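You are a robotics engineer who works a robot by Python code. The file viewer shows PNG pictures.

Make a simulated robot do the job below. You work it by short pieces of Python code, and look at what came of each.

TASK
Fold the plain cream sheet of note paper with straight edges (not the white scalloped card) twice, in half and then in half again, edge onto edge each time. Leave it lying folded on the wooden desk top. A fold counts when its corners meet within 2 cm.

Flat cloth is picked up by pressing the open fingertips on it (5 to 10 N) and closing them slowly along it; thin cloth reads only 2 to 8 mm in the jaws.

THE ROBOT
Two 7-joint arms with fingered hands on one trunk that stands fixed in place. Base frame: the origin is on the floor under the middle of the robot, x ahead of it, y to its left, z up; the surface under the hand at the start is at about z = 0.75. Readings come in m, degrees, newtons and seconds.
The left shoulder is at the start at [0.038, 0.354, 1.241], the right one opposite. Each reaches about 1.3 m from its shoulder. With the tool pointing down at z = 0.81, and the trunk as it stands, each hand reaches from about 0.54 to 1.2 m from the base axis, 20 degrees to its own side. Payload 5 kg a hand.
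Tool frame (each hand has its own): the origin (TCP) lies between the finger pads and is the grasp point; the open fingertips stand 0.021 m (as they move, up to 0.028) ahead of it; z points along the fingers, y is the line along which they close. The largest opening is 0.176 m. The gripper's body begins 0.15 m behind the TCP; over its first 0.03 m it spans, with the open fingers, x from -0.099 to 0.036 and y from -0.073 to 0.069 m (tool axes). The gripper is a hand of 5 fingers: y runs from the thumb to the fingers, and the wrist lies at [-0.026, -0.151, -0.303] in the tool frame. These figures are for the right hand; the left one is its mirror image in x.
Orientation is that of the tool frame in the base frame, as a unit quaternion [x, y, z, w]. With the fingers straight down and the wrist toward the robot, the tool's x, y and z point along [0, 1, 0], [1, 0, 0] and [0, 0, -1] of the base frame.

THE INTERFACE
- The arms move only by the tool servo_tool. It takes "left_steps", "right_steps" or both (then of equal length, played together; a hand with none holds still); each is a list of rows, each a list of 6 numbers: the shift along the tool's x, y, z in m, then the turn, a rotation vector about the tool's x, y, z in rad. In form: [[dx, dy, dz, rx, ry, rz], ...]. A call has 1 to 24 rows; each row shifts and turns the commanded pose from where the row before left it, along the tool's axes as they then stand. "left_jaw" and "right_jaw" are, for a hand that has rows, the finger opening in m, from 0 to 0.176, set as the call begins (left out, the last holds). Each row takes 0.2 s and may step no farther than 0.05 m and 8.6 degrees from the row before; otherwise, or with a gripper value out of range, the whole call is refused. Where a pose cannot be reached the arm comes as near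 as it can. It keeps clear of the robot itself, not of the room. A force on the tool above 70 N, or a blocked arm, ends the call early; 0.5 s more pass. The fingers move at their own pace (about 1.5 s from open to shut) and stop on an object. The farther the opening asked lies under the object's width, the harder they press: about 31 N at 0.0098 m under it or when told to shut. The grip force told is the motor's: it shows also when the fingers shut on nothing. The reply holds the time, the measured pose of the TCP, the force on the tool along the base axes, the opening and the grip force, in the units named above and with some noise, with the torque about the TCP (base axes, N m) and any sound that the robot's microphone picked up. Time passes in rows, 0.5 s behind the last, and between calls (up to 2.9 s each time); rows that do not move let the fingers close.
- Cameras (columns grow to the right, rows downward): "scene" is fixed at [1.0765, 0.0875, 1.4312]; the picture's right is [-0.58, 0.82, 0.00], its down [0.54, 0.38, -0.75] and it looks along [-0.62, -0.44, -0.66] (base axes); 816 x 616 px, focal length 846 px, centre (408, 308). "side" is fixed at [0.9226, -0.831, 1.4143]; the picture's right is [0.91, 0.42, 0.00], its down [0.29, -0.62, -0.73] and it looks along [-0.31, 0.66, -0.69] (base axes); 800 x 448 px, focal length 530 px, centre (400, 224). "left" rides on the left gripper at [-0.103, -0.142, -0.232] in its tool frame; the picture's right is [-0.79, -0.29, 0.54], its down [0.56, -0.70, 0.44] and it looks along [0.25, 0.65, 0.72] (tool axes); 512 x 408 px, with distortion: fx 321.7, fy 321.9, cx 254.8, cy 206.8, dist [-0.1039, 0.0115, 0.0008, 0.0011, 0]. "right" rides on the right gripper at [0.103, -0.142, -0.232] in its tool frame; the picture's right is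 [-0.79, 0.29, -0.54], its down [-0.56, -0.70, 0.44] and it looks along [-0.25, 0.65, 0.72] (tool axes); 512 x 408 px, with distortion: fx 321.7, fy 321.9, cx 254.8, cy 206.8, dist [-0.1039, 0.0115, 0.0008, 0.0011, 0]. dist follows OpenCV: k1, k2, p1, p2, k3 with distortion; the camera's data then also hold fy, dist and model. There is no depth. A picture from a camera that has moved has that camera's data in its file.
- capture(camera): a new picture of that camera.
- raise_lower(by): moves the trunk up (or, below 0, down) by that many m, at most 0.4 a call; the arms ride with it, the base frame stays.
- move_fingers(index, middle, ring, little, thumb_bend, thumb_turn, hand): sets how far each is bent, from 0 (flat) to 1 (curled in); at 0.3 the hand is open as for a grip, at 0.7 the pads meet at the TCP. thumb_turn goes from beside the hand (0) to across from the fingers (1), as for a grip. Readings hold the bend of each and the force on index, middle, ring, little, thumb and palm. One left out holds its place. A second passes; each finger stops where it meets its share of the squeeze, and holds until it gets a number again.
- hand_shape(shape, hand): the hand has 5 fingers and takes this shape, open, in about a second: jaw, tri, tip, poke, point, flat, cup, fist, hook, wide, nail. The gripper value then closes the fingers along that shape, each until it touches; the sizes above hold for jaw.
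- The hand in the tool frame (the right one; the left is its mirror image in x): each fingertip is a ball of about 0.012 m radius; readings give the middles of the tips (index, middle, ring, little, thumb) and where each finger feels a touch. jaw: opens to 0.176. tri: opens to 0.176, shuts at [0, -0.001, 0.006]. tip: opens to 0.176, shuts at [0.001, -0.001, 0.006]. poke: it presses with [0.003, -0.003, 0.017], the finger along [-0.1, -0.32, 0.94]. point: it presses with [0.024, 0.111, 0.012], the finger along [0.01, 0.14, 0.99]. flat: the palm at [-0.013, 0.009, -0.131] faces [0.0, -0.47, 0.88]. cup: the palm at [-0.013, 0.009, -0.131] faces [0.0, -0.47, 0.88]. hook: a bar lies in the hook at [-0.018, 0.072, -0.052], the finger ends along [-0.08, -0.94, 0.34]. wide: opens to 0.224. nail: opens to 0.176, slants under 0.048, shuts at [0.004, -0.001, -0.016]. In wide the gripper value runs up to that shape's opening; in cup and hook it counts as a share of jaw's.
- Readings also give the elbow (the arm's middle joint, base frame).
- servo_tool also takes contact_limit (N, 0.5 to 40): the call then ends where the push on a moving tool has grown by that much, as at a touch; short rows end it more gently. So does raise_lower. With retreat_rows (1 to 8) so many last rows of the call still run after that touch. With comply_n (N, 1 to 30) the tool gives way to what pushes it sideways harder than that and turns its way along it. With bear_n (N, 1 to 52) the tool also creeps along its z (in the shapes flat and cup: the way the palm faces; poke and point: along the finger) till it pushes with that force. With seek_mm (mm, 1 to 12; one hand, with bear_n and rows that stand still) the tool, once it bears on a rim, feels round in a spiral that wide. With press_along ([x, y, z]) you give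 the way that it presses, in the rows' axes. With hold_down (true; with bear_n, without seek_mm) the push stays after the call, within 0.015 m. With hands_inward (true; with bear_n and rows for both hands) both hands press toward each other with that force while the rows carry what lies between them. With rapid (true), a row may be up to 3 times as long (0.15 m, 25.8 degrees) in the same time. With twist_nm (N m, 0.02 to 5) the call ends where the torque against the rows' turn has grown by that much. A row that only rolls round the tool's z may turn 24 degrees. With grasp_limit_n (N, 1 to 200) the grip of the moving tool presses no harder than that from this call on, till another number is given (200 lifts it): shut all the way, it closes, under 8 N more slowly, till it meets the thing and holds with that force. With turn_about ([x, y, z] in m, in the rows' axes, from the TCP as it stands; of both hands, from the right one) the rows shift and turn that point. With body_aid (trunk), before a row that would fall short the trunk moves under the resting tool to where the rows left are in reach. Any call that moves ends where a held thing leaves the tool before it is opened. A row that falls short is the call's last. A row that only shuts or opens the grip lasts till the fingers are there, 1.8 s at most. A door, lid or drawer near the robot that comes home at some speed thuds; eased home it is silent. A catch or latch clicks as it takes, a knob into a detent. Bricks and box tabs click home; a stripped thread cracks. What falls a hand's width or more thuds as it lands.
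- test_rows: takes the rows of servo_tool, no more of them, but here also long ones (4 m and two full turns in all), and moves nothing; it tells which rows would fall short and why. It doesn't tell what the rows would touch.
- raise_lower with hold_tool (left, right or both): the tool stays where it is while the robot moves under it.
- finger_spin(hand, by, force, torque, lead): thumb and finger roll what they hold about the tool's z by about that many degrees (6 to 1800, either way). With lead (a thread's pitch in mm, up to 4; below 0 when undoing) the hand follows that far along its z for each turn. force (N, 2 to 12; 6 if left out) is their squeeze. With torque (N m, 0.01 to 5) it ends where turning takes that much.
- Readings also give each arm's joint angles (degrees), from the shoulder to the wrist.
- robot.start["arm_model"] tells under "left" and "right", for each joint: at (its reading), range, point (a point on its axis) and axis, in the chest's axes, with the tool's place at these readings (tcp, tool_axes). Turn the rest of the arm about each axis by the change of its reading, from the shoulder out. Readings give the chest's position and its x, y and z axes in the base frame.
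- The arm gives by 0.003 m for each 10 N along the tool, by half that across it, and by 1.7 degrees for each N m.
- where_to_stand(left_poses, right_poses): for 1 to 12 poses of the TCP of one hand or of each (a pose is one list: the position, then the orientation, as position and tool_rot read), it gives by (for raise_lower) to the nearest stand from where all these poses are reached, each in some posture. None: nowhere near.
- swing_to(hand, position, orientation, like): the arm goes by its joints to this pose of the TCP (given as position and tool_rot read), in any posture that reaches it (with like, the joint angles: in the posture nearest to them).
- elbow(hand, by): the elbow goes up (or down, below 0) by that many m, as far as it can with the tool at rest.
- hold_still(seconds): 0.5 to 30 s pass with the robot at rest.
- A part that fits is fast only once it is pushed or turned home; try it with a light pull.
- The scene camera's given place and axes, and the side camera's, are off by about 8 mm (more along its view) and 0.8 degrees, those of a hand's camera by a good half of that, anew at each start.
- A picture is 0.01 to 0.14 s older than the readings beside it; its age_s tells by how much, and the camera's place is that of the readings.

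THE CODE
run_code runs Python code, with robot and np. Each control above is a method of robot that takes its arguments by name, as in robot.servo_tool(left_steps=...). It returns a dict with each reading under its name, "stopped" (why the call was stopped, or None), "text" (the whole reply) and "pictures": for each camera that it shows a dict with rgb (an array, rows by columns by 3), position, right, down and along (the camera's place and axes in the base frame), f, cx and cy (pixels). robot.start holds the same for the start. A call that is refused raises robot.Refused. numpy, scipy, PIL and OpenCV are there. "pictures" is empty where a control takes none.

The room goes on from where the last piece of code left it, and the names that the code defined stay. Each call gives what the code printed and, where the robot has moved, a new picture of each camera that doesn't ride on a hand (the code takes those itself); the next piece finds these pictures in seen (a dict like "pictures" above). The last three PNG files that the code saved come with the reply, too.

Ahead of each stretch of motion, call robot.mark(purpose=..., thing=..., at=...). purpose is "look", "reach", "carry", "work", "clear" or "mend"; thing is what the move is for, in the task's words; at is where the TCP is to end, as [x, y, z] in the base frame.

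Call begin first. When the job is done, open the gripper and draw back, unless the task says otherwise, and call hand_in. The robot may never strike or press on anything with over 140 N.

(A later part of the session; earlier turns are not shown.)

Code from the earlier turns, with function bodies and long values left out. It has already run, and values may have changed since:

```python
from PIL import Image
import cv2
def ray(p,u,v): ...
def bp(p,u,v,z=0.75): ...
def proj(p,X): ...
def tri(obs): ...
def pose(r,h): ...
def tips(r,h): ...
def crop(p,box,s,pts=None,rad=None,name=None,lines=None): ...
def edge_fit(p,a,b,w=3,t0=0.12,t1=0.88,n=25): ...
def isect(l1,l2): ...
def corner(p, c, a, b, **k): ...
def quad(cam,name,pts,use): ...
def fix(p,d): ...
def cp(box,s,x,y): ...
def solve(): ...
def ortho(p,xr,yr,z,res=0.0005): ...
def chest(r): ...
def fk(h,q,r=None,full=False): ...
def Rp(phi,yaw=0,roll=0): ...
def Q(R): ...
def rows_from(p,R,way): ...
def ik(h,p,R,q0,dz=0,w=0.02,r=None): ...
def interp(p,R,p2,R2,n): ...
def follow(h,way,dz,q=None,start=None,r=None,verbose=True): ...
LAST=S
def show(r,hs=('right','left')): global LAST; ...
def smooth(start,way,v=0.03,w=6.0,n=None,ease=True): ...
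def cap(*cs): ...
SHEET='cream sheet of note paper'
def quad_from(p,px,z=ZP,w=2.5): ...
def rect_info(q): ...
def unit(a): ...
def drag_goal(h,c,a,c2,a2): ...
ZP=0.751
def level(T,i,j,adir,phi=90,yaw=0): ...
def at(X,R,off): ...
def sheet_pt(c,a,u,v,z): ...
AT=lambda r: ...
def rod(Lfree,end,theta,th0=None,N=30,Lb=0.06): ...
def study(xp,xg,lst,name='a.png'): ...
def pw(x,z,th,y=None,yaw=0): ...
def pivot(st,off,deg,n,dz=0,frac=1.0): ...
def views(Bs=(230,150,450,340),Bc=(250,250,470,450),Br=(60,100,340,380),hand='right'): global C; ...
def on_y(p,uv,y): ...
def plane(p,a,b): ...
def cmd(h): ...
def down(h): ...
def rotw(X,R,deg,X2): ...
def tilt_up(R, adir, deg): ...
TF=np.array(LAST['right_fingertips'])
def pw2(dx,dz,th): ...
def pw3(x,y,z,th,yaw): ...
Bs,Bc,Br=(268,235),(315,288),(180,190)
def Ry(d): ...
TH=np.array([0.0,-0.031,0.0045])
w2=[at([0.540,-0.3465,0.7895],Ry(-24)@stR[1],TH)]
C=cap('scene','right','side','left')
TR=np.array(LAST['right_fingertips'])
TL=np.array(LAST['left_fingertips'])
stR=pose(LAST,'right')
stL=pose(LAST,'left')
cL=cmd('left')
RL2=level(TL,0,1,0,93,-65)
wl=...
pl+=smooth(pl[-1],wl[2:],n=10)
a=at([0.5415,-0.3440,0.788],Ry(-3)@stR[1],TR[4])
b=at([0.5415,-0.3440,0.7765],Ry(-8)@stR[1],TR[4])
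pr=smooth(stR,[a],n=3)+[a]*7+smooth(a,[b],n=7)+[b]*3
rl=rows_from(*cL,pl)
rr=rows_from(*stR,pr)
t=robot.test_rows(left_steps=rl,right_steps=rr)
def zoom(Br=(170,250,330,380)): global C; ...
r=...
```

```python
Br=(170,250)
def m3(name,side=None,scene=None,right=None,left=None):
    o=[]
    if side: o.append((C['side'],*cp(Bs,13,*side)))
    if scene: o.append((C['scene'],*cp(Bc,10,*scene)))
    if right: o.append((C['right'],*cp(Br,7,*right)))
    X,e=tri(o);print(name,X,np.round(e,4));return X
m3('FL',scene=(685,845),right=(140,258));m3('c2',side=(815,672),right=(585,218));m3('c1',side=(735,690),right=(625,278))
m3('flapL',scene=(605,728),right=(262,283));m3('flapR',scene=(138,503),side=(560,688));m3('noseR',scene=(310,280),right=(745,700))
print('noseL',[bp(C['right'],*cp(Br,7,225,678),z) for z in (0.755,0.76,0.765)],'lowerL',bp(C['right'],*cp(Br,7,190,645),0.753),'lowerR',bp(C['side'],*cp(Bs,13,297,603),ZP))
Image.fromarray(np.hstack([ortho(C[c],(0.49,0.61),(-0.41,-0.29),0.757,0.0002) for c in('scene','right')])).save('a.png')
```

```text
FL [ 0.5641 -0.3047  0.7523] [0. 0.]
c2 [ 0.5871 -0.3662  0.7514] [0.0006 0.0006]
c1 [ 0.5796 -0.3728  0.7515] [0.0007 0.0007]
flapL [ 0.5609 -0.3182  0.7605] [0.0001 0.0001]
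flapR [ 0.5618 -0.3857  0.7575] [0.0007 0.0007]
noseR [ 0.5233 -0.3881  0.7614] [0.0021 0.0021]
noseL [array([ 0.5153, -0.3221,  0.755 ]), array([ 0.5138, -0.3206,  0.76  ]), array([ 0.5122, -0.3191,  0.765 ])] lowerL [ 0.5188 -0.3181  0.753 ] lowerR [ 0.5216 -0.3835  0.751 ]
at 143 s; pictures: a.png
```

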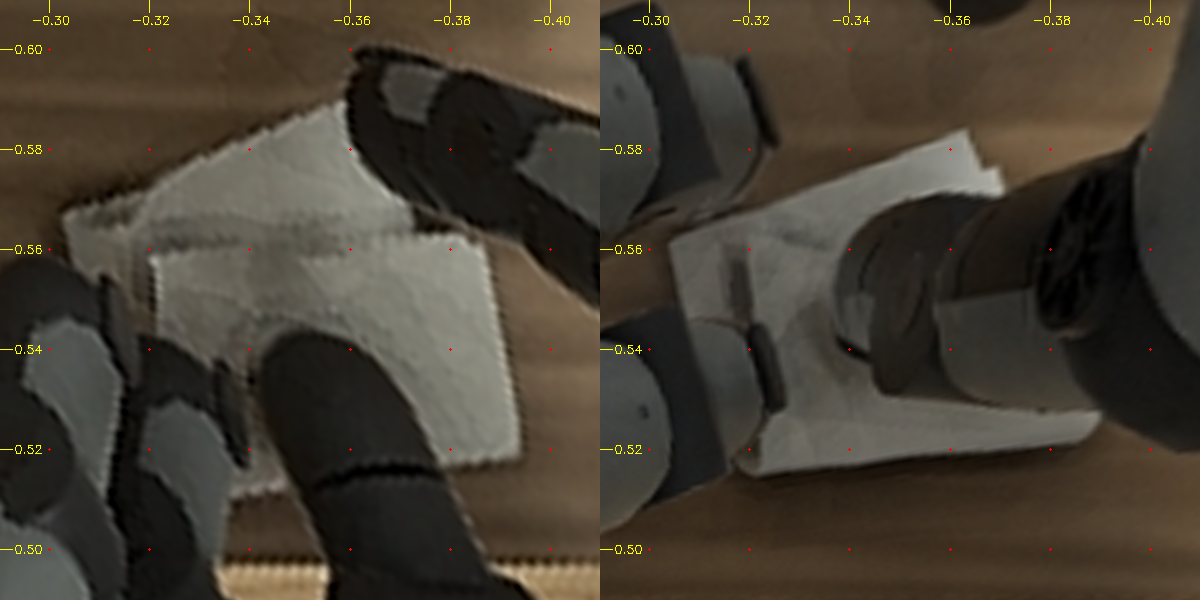

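```python
TL=np.array(LAST['left_fingertips']);stL=pose(LAST,'left')
RL2=level(TL,0,1,2,93,-65)
wl=[at([0.5145,-0.310,0.779],RL2,TL[0]),at([0.5140,-0.3245,0.7755],RL2,TL[0]),at([0.5140,-0.3262,0.7655],RL2,TL[0])]
pl=smooth(stL,wl,n=10);rl=rows_from(*stL,pl)
t=robot.test_rows(left_steps=rl);print(t['text'])
robot.mark(purpose='work',thing=SHEET,at=[float(v) for v in pl[-1][0]])
def cop(r,h):
    F=np.array(r[h+'_wrist_force']);M=np.array(r[h+'_ft_torque']);p,_=pose(r,h);dz=0.752-p[2]
    return p[:2]+np.array([(dz*F[0]-M[1])/F[2],(M[0]+dz*F[1])/F[2]])
if 'every row is in reach' in t['text']:
    r=show(robot.servo_tool(left_steps=rl))
    r=show(robot.servo_tool(left_steps=[[0]*6]*5,bear_n=5,press_along=down('left')));print(cop(r,'left'))
    zoom()
```

```text
every row is in reach
left fingertips at the last pose, as now bent (base frame): [[0.515, -0.325, 0.766], [0.558, -0.324, 0.766], [0.584, -0.296, 0.781], [0.598, -0.242, 0.805], [0.433, -0.286, 0.792]]
t 145.7 stopped None
right [ 0.5713 -0.3512  0.7847] z [ 0.12   0.105 -0.987] y [ 0.968 -0.233  0.093] F [-0.8, 0.0, 0.8] w 0.033 g 0.0 ff [0.0, 0.0, 0.0, 0.0, 0.0, 0.0]
   tips [[0.6003, -0.3558, 0.7806], [0.5522, -0.3736, 0.8623], [0.5395, -0.4009, 0.8744], [0.5304, -0.4211, 0.8816], [0.5417, -0.3433, 0.7761]] bend [0.62, 0.93, 0.95, 0.96, 0.63, 1.0] q [-8.8, 35.7, -22.4, 125.3, -1.5, -66.7, 56.5]
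left [ 0.4697 -0.1606  0.7236] z [ 0.198  0.054 -0.979] y [ 0.417 -0.908  0.034] F [0.7, 0.2, 0.7] w 0.0 g 0.0 ff [0.1, 0.0, 0.1, 0.0, 0.0, 0.0]
   tips [[0.5144, -0.3248, 0.7672], [0.557, -0.3233, 0.7674], [0.5828, -0.2946, 0.7823], [0.5965, -0.2409, 0.8046], [0.4318, -0.2845, 0.7929]] bend [0.0, 0.0, 0.0, 0.01, 0.7, 0.0] q [32.0, 12.7, -82.3, 102.7, 8.4, -60.3, 20.1]
["left joints allow a turn about the tool's z of: [140.0, -90.0]"]
t 147.3 stopped None
right [ 0.5711 -0.3511  0.7848] z [ 0.122  0.107 -0.987] y [ 0.968 -0.233  0.094] F [-0.2, 0.9, 0.5] w 0.0333 g 0.0 ff [0.0, 0.0, 0.1, 0.0, 0.0, 0.1]
   tips [[0.6001, -0.3557, 0.7808], [0.5519, -0.3736, 0.8624], [0.5391, -0.4009, 0.8744], [0.53, -0.4211, 0.8815], [0.5415, -0.3432, 0.7761]] bend [0.62, 0.93, 0.95, 0.96, 0.63, 1.0] q [-8.8, 35.7, -22.4, 125.3, -1.5, -66.7, 56.5]
left [ 0.468  -0.1612  0.7175] z [ 0.201  0.048 -0.978] y [ 0.416 -0.908  0.041] F [0.2, -0.5, 2.0] w 0.0 g 0.0 ff [0.0, 0.1, 0.1, 0.0, 0.0, 0.0]
   tips [[0.5125, -0.3252, 0.7622], [0.5551, -0.3237, 0.7624], [0.5808, -0.295, 0.7773], [0.5944, -0.2412, 0.7993], [0.4298, -0.2847, 0.7873]] bend [0.0, 0.0, 0.0, 0.01, 0.7, 0.0] q [31.6, 12.7, -82.3, 102.3, 7.9, -59.7, 20.2]
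["left joints allow a turn about the tool's z of: [140.0, -90.0]"]
[ 0.5015 -0.3498]
at 147 s; pictures: scene, side, a.png, b.png, c.png
```

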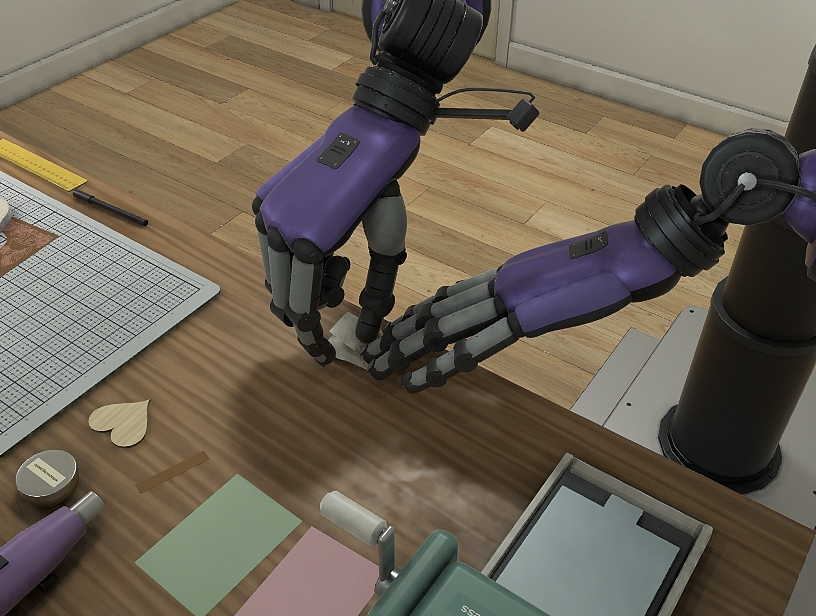

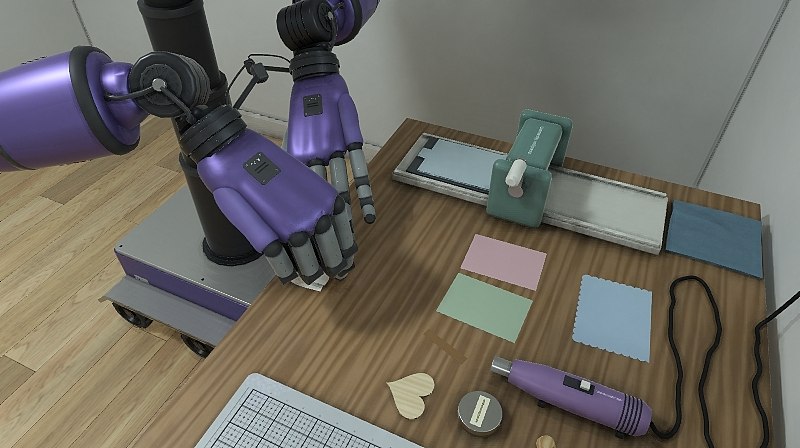

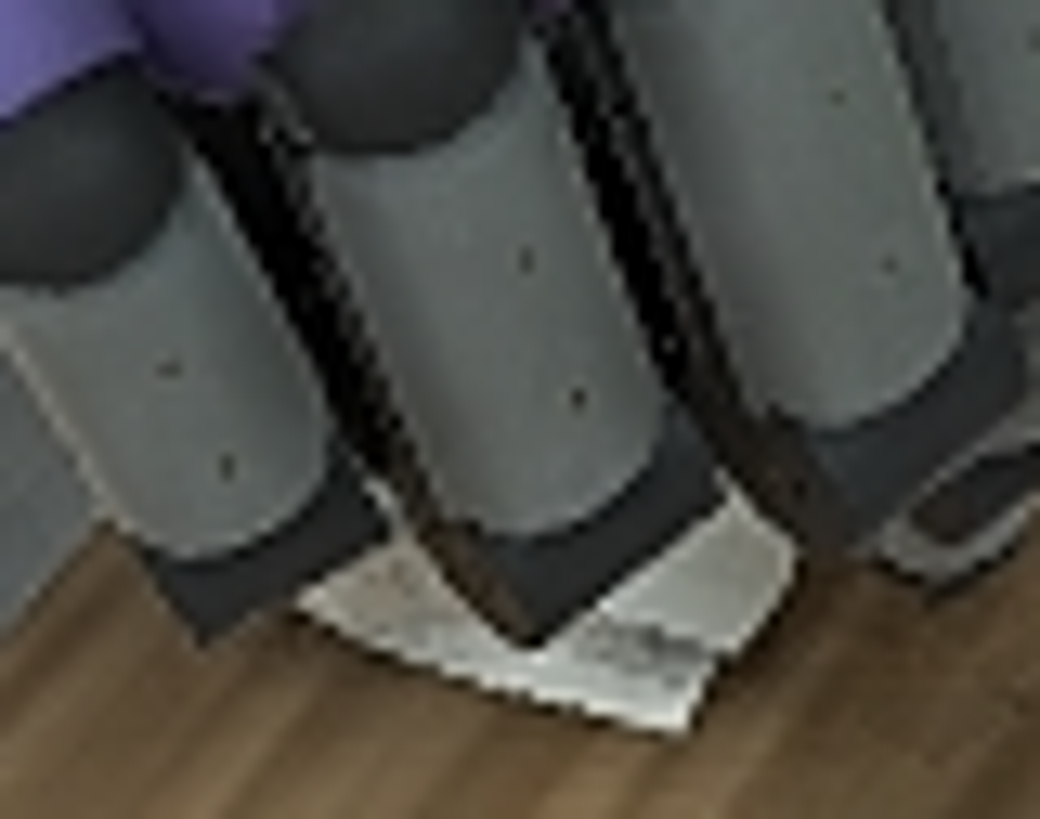

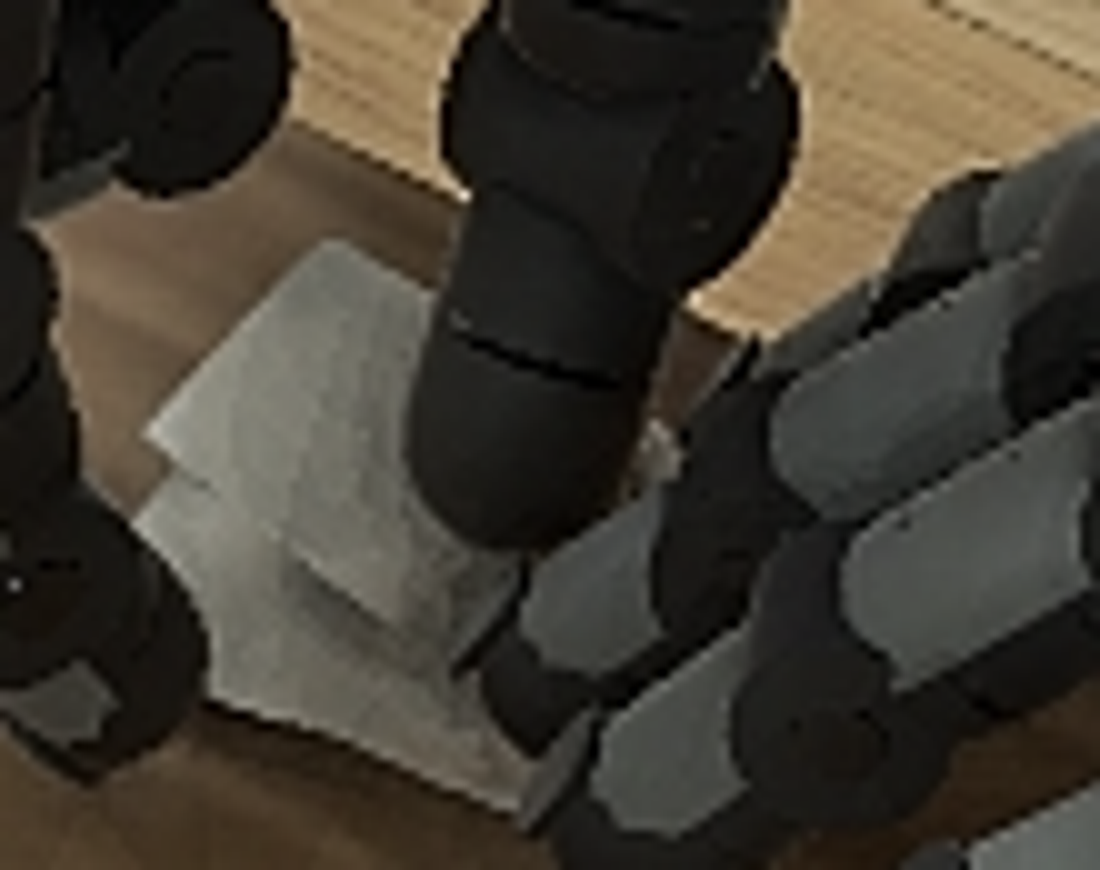

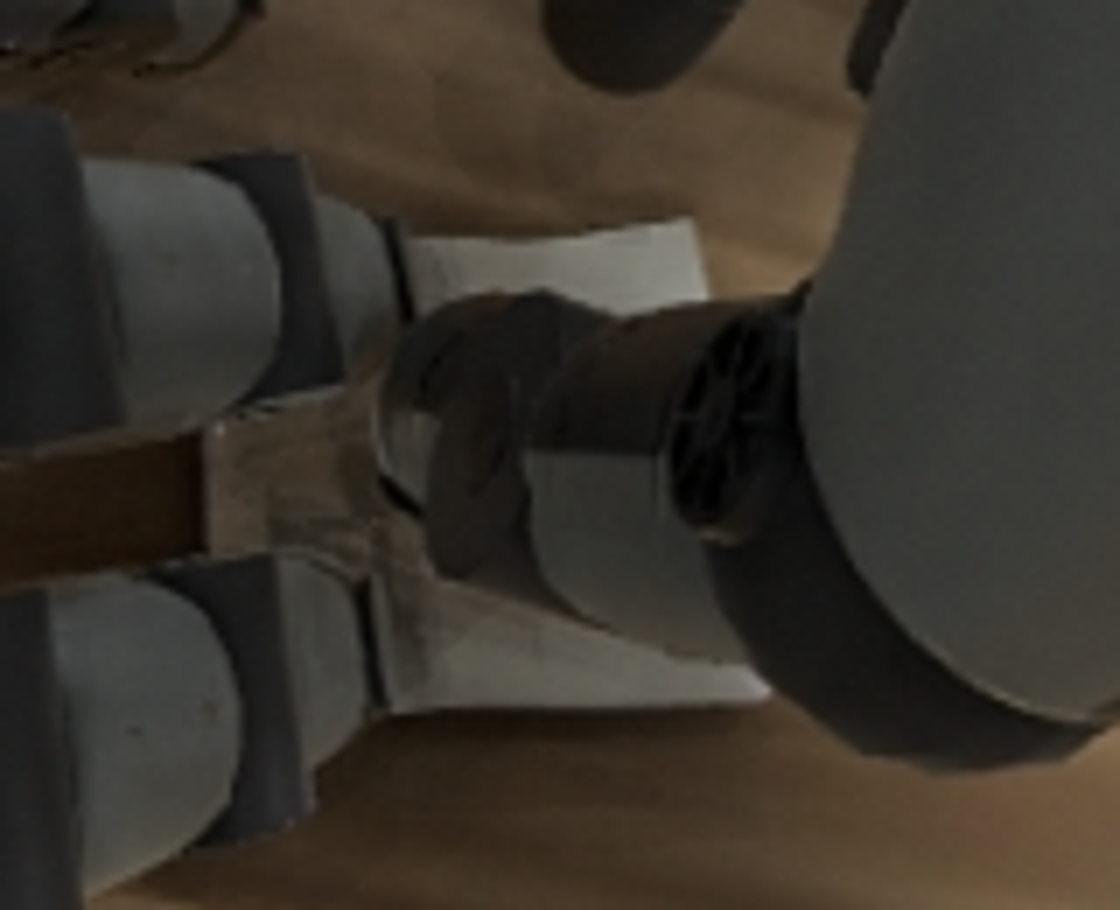

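```python
m3('c',side=(688,735),right=(692,218));print(bp(C['side'],*cp(Bs,13,688,735),ZP),bp(C['right'],*cp(Br,7,692,218),ZP))
for s in [(725,655),(690,640),(600,630)]: m3('flapR?',scene=(142,435),side=s)
m3('c2?',side=(725,655),right=(692,218))
print('flapR',[on_y(C['scene'],cp(Bc,10,142,435),y) for y in (-0.38,-0.385,-0.39)])
m3('noseR',scene=(330,240),right=(770,697))
print('far edge',bp(C['scene'],*cp(Bc,10,205,700),ZP),bp(C['scene'],*cp(Bc,10,520,815),ZP),bp(C['right'],*cp(Br,7,415,238),ZP))
print('left edge',bp(C['right'],*cp(Br,7,205,430),ZP),bp(C['right'],*cp(Br,7,210,555),ZP),'right',bp(C['side'],*cp(Bs,13,297,603),ZP),bp(C['scene'],*cp(Bc,10,132,525),ZP))
Image.fromarray(np.hstack([ortho(C[c],(0.49,0.61),(-0.41,-0.29),0.753,0.0002) for c in('scene','right')])).save('a.png')
```

```text
c [ 0.583  -0.3826  0.7568] [0.0039 0.0039]
[ 0.5773 -0.3815  0.751 ] [ 0.5896 -0.3833  0.751 ]
flapR? [ 0.5762 -0.3791  0.7735] [0.0094 0.0094]
flapR? [ 0.5733 -0.3797  0.7732] [0.0073 0.0073]
flapR? [ 0.5655 -0.3829  0.77  ] [0.0031 0.0031]
c2? [ 0.5817 -0.3768  0.7634] [0.0004 0.0004]
flapR [array([ 0.5657, -0.38  ,  0.7752]), array([ 0.5603, -0.385 ,  0.7682]), array([ 0.5548, -0.39  ,  0.7613])]
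noseR [ 0.5197 -0.3885  0.7657] [0.0012 0.0012]
far edge [ 0.5766 -0.3636  0.751 ] [ 0.5701 -0.3234  0.751 ] [ 0.5749 -0.3417  0.751 ]
left edge [ 0.5422 -0.3172  0.751 ] [ 0.5275 -0.3201  0.751 ] right [ 0.5216 -0.3835  0.751 ] [ 0.5592 -0.3886  0.751 ]
at 147 s; pictures: a.png
```

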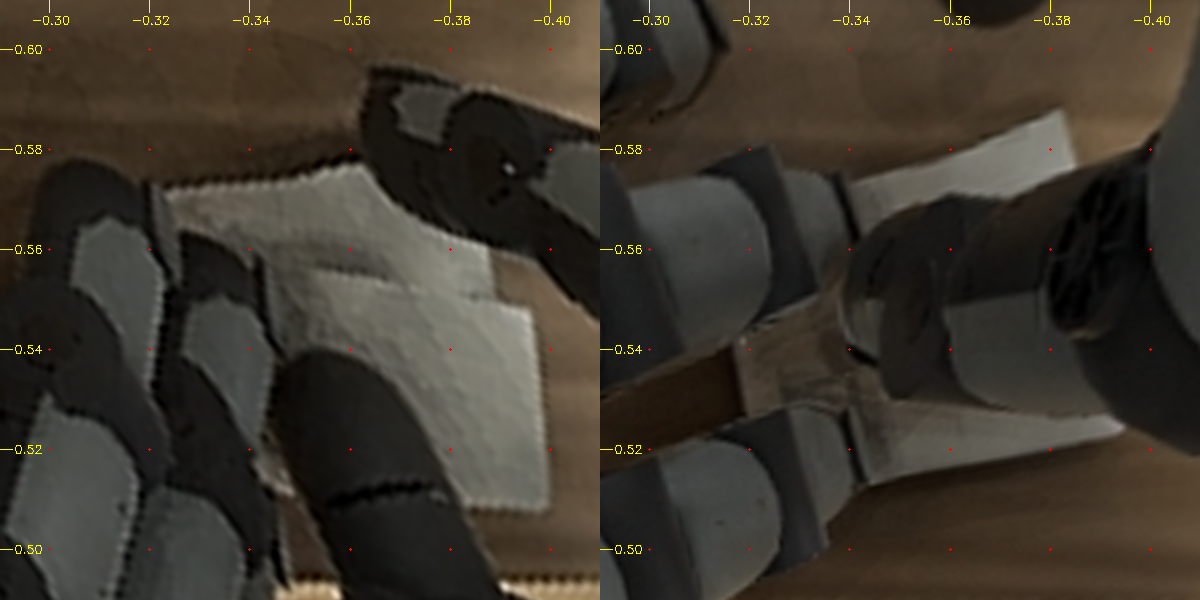

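```python
stR=pose(LAST,'right')
RF=tilt_up(level(TF,0,1,30,94,90),30,6);print(RF,TF@RF.T-TF[0]@RF.T)
hov=at([0.585,-0.385,0.85],RF,TF[0])
wr=[(stR[0]+[0.001,-0.004,0.02],stR[1]),([0.585,-0.45,0.82],Rp(90,35)),hov]
pr=smooth(stR,wr,v=0.025,w=7);rr=rows_from(*stR,pr);print(len(rr),hov[0],np.abs(rr).max(0))
t=robot.test_rows(right_steps=rr);print(t['text'])
print(robot.test_rows(right_steps=rows_from(*stR,wr+[at([0.58,-0.365,0.76],RF,TF[0]),at([0.56,-0.365,0.76],RF,TF[0])]))['text'])
robot.mark(purpose='mend',thing=SHEET,at=[float(v) for v in hov[0]])
if 'every row is in reach' in t['text']:
    r=show(robot.servo_tool(right_steps=rr),['right'])
    r=show(robot.hand_shape(shape='flat',hand='right'));print(r['right_fingertips'])
    zoom(Br=(230,40,390,170))
```

```text
[[-0.9447 -0.1456  0.294 ]
 [-0.1227  0.9879  0.0948]
 [-0.3042  0.0534 -0.9511]] [[ 0.      0.      0.    ]
 [ 0.0369  0.0213  0.0045]
 [ 0.0733  0.0103  0.023 ]
 [ 0.1097 -0.0244  0.0528]
 [-0.0485 -0.0793  0.0175]]
20 [ 0.6421 -0.5454  0.8065] [0.0156 0.0065 0.0154 0.029  0.0302 0.159 ]
every row is in reach
right fingertips at the last pose, as now bent (base frame): [[0.639, -0.517, 0.802], [0.633, -0.557, 0.89], [0.656, -0.561, 0.913], [0.672, -0.563, 0.929], [0.648, -0.576, 0.8]]
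every row is in reach
right fingertips at the last pose, as now bent (base frame): [[0.614, -0.497, 0.712], [0.608, -0.538, 0.8], [0.632, -0.542, 0.823], [0.648, -0.543, 0.839], [0.623, -0.556, 0.71]]
Traceback (most recent call last):
  File "code61", line 11, in <module>
    r=show(robot.servo_tool(right_steps=rr),['right'])
           ~~~~~~~~~~~~~~~~^^^^^^^^^^^^^^^^
Refused: row 7 steps farther than a row can; nothing moved
at 147 s; pictures: scene, side
```

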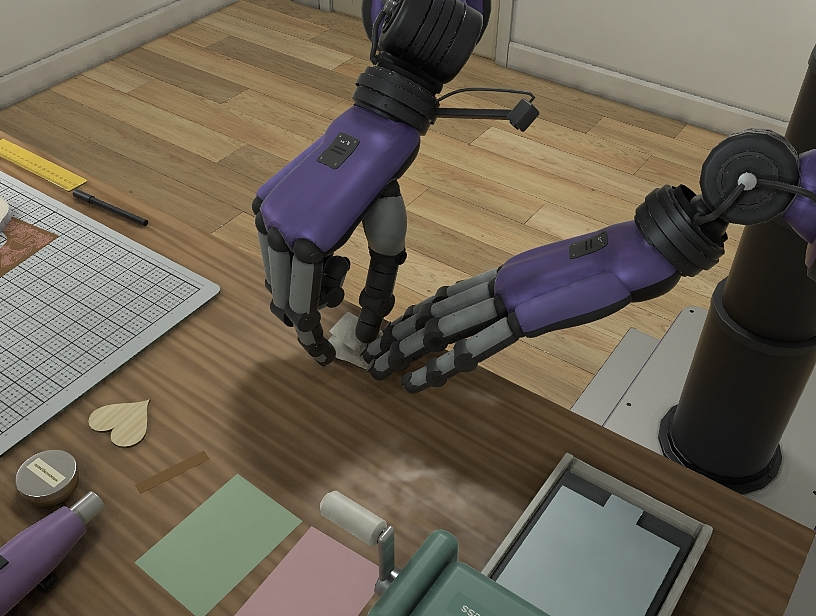

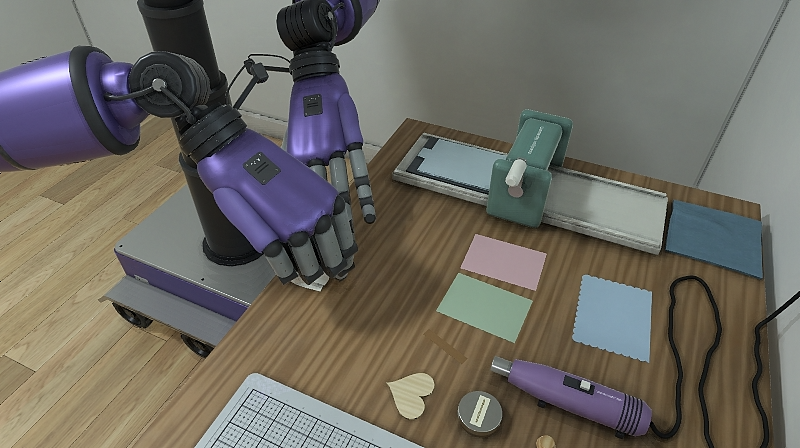

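```python
pr=smooth(stR,wr,n=24);rr=rows_from(*stR,pr);print(np.degrees(np.linalg.norm(np.array(rr)[:,3:],axis=1)).max())
r=show(robot.servo_tool(right_steps=rr),['right'])
r=show(robot.hand_shape(shape='flat',hand='right'));print(r['right_fingertips'])
zoom(Br=(230,40,390,170))
```

```text
7.618176705104571
t 152.7 stopped None
right [ 0.643  -0.5462  0.8064] z [ 0.295  0.093 -0.951] y [-0.139  0.989  0.053] F [-0.2, -0.5, -0.8] w 0.0361 g 0.1 ff [0.0, 0.0, 0.0, 0.0, 0.0, 0.0]
   tips [[0.6397, -0.5172, 0.8008], [0.6348, -0.5578, 0.8882], [0.6568, -0.561, 0.9119], [0.6737, -0.5629, 0.9277], [0.6488, -0.5775, 0.7995]] bend [0.62, 0.93, 0.95, 0.96, 0.61, 1.0] q [19.8, 61.0, -32.5, 86.5, 106.4, -64.3, -106.3]
["right joints allow a turn about the tool's z of: [60.0, -120.0]"]
t 153.6 stopped None
right [ 0.6406 -0.5445  0.8075] z [ 0.29   0.101 -0.952] y [-0.142  0.988  0.061] F [-0.2, 0.7, 0.0] w 0.168 g 0.1 ff [0.0, 0.0, 0.0, 0.1, 0.0, 0.0]
   tips [[0.5916, -0.393, 0.8432], [0.6241, -0.3668, 0.8517], [0.6619, -0.3845, 0.8624], [0.7027, -0.4209, 0.8931], [0.5283, -0.4682, 0.8674]] bend [0.05, 0.02, 0.06, 0.13, 0.33, 0.09] q [20.1, 60.8, -32.5, 86.0, 106.8, -65.0, -106.6]
left [ 0.4679 -0.161   0.7173] z [ 0.201  0.05  -0.978] y [ 0.416 -0.908  0.039] F [0.5, 0.1, 1.5] w 0.1679 g 0.0 ff [0.1, 0.0, 0.1, 0.1, 0.1, 0.0]
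   tips [[0.5109, -0.3245, 0.7625], [0.5548, -0.323, 0.7621], [0.5808, -0.2949, 0.7768], [0.5944, -0.2411, 0.7989], [0.4297, -0.2846, 0.7869]] bend [0.0, 0.0, 0.0, 0.01, 0.7, 0.0] q [31.6, 12.7, -82.4, 102.2, 7.9, -59.7, 20.2]
[[0.0178, 0.1588, -0.033], [-0.0186, 0.1806, -0.029], [-0.0555, 0.1584, -0.03], [-0.0991, 0.1185, -0.051], [0.0793, 0.095, -0.0819]]
at 154 s; pictures: scene, side, a.png, b.png, c.png
```

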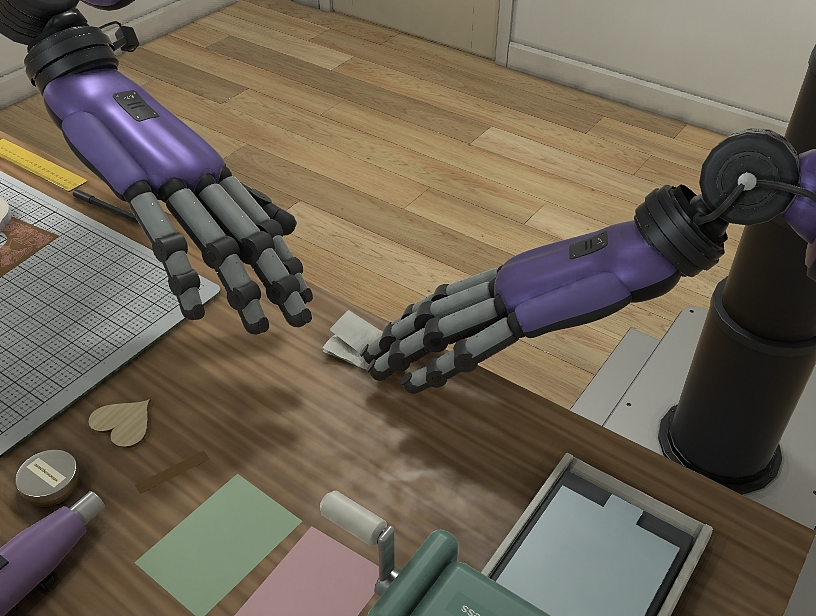

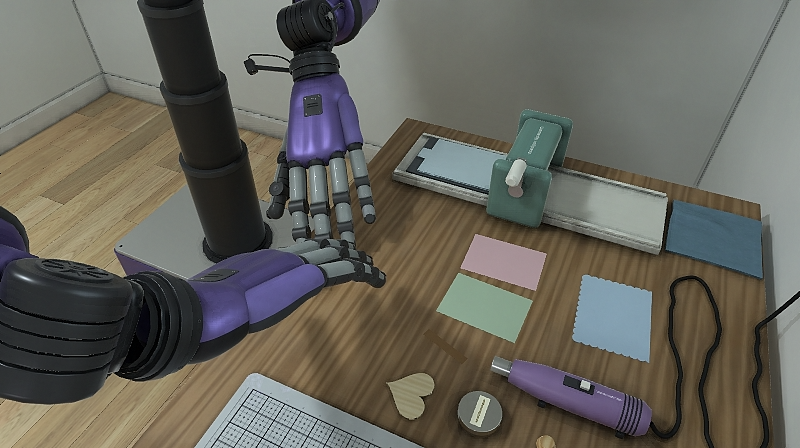

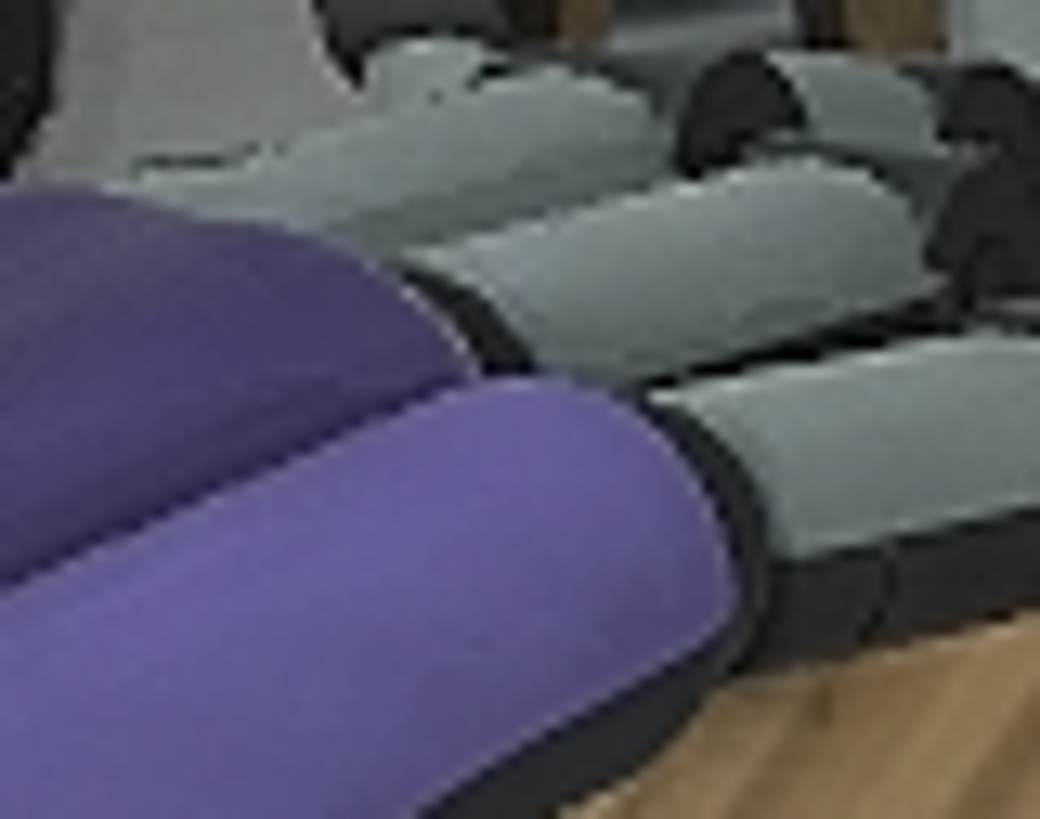

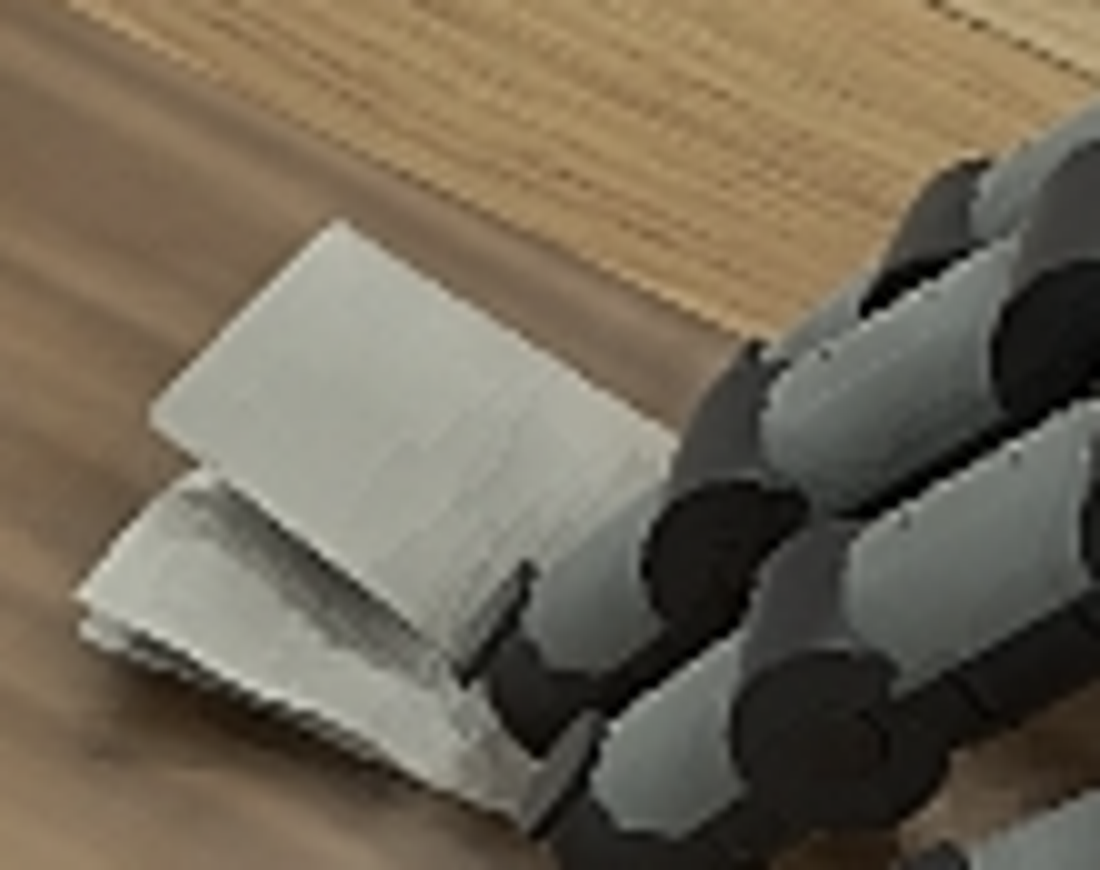

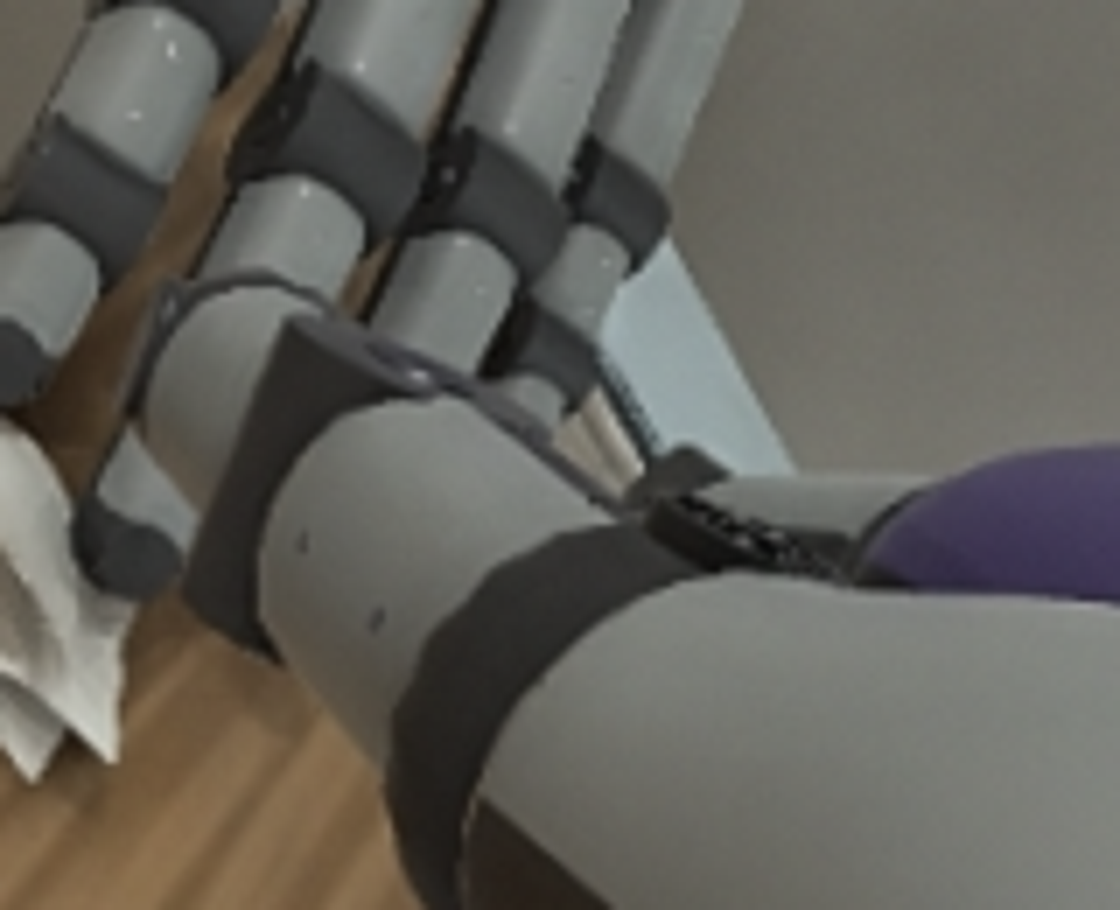

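```python
import inspect
cap('scene','right','side','left')
crop(C['scene'],(315,288,425,375),10,name='a.png')
crop(C['right'],(120,50,320,210),5,name='b.png')
crop(C['left'],(0,0,512,408),2,name='c.png')
show(LAST,('left','right'))
```

```text
t 153.6 stopped None
left [ 0.4679 -0.161   0.7173] z [ 0.201  0.05  -0.978] y [ 0.416 -0.908  0.039] F [0.5, 0.1, 1.5] w 0.1679 g 0.0 ff [0.1, 0.0, 0.1, 0.1, 0.1, 0.0]
   tips [[0.5109, -0.3245, 0.7625], [0.5548, -0.323, 0.7621], [0.5808, -0.2949, 0.7768], [0.5944, -0.2411, 0.7989], [0.4297, -0.2846, 0.7869]] bend [0.0, 0.0, 0.0, 0.01, 0.7, 0.0] q [31.6, 12.7, -82.4, 102.2, 7.9, -59.7, 20.2]
right [ 0.6406 -0.5445  0.8075] z [ 0.29   0.101 -0.952] y [-0.142  0.988  0.061] F [-0.2, 0.7, 0.0] w 0.168 g 0.1 ff [0.0, 0.0, 0.0, 0.1, 0.0, 0.0]
   tips [[0.5916, -0.393, 0.8432], [0.6241, -0.3668, 0.8517], [0.6619, -0.3845, 0.8624], [0.7027, -0.4209, 0.8931], [0.5283, -0.4682, 0.8674]] bend [0.05, 0.02, 0.06, 0.13, 0.33, 0.09] q [20.1, 60.8, -32.5, 86.0, 106.8, -65.0, -106.6]
at 154 s; pictures: a.png, b.png, c.png
```

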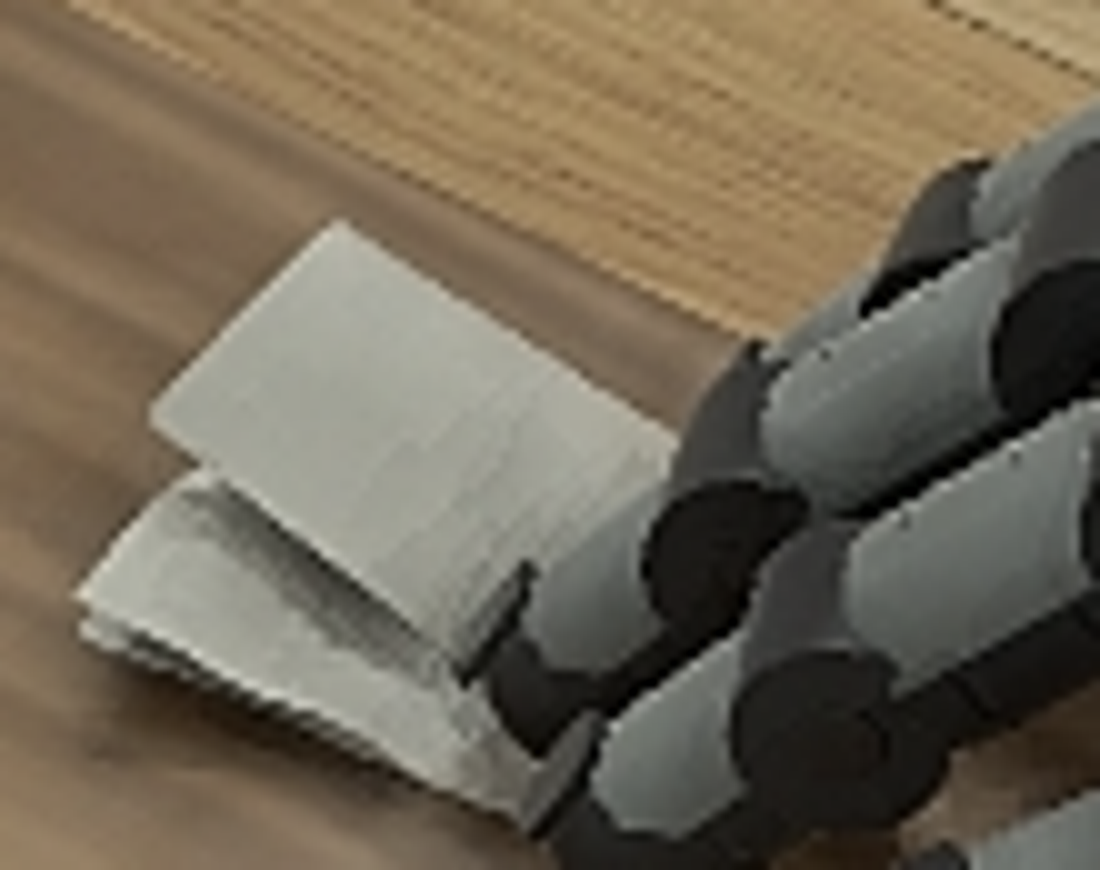

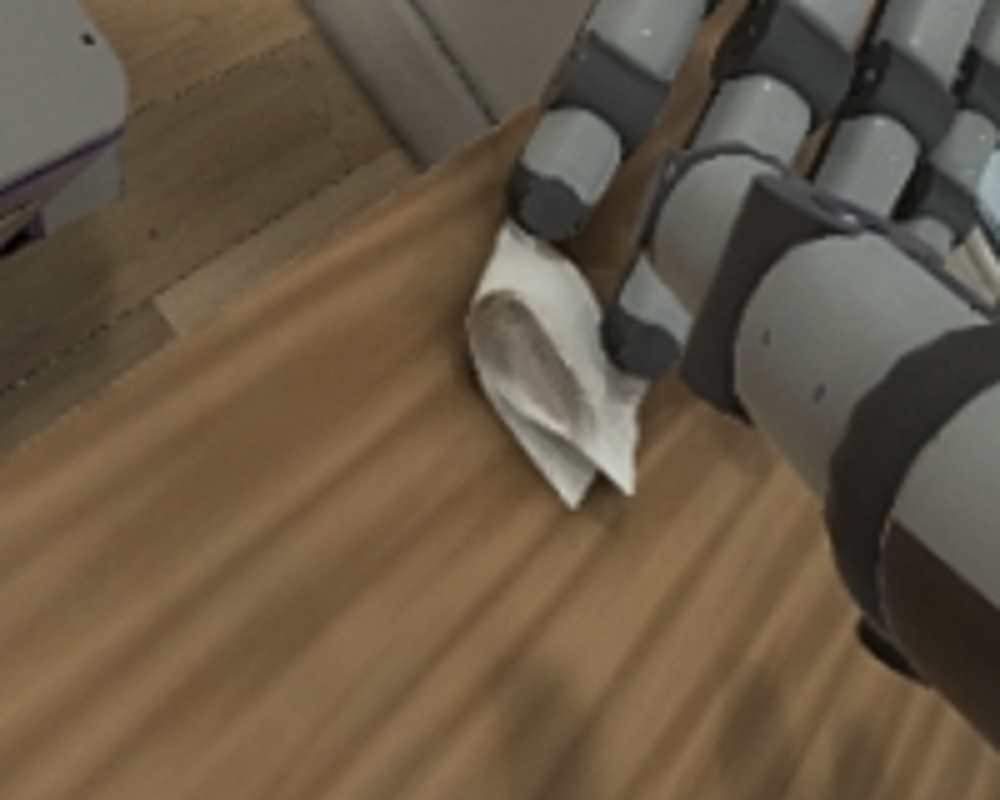

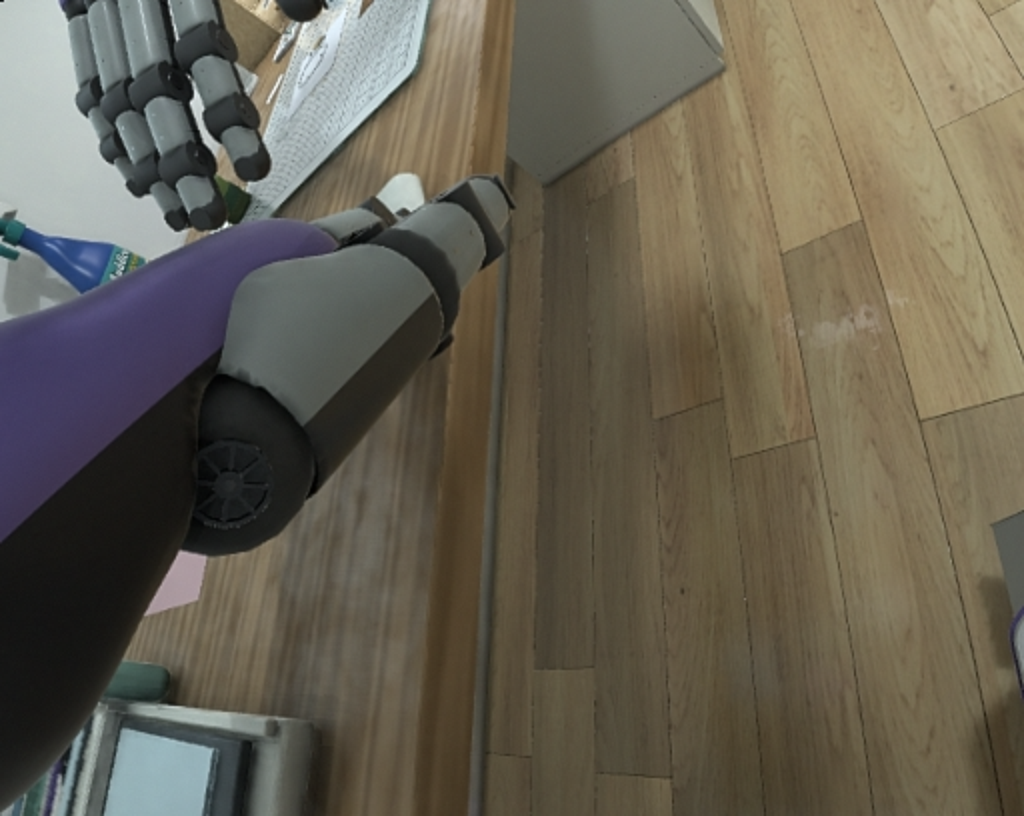

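```python
C=cap('scene','right','side','left')
Br=(200,80,270,160)
im=crop(C['right'],Br,13)
g=cv2.convertScaleAbs(im,alpha=1.6,beta=-60)
Image.fromarray(g).save('a.png')
crop(C['scene'],(315,288,425,375),10,name='b.png')
crop(C['side'],(180,130,480,380),3.5,name='c.png')
print(C['right']['position'])
```

```text
[ 0.5012 -0.7129  0.9812]
at 154 s; pictures: a.png, b.png, c.png
```

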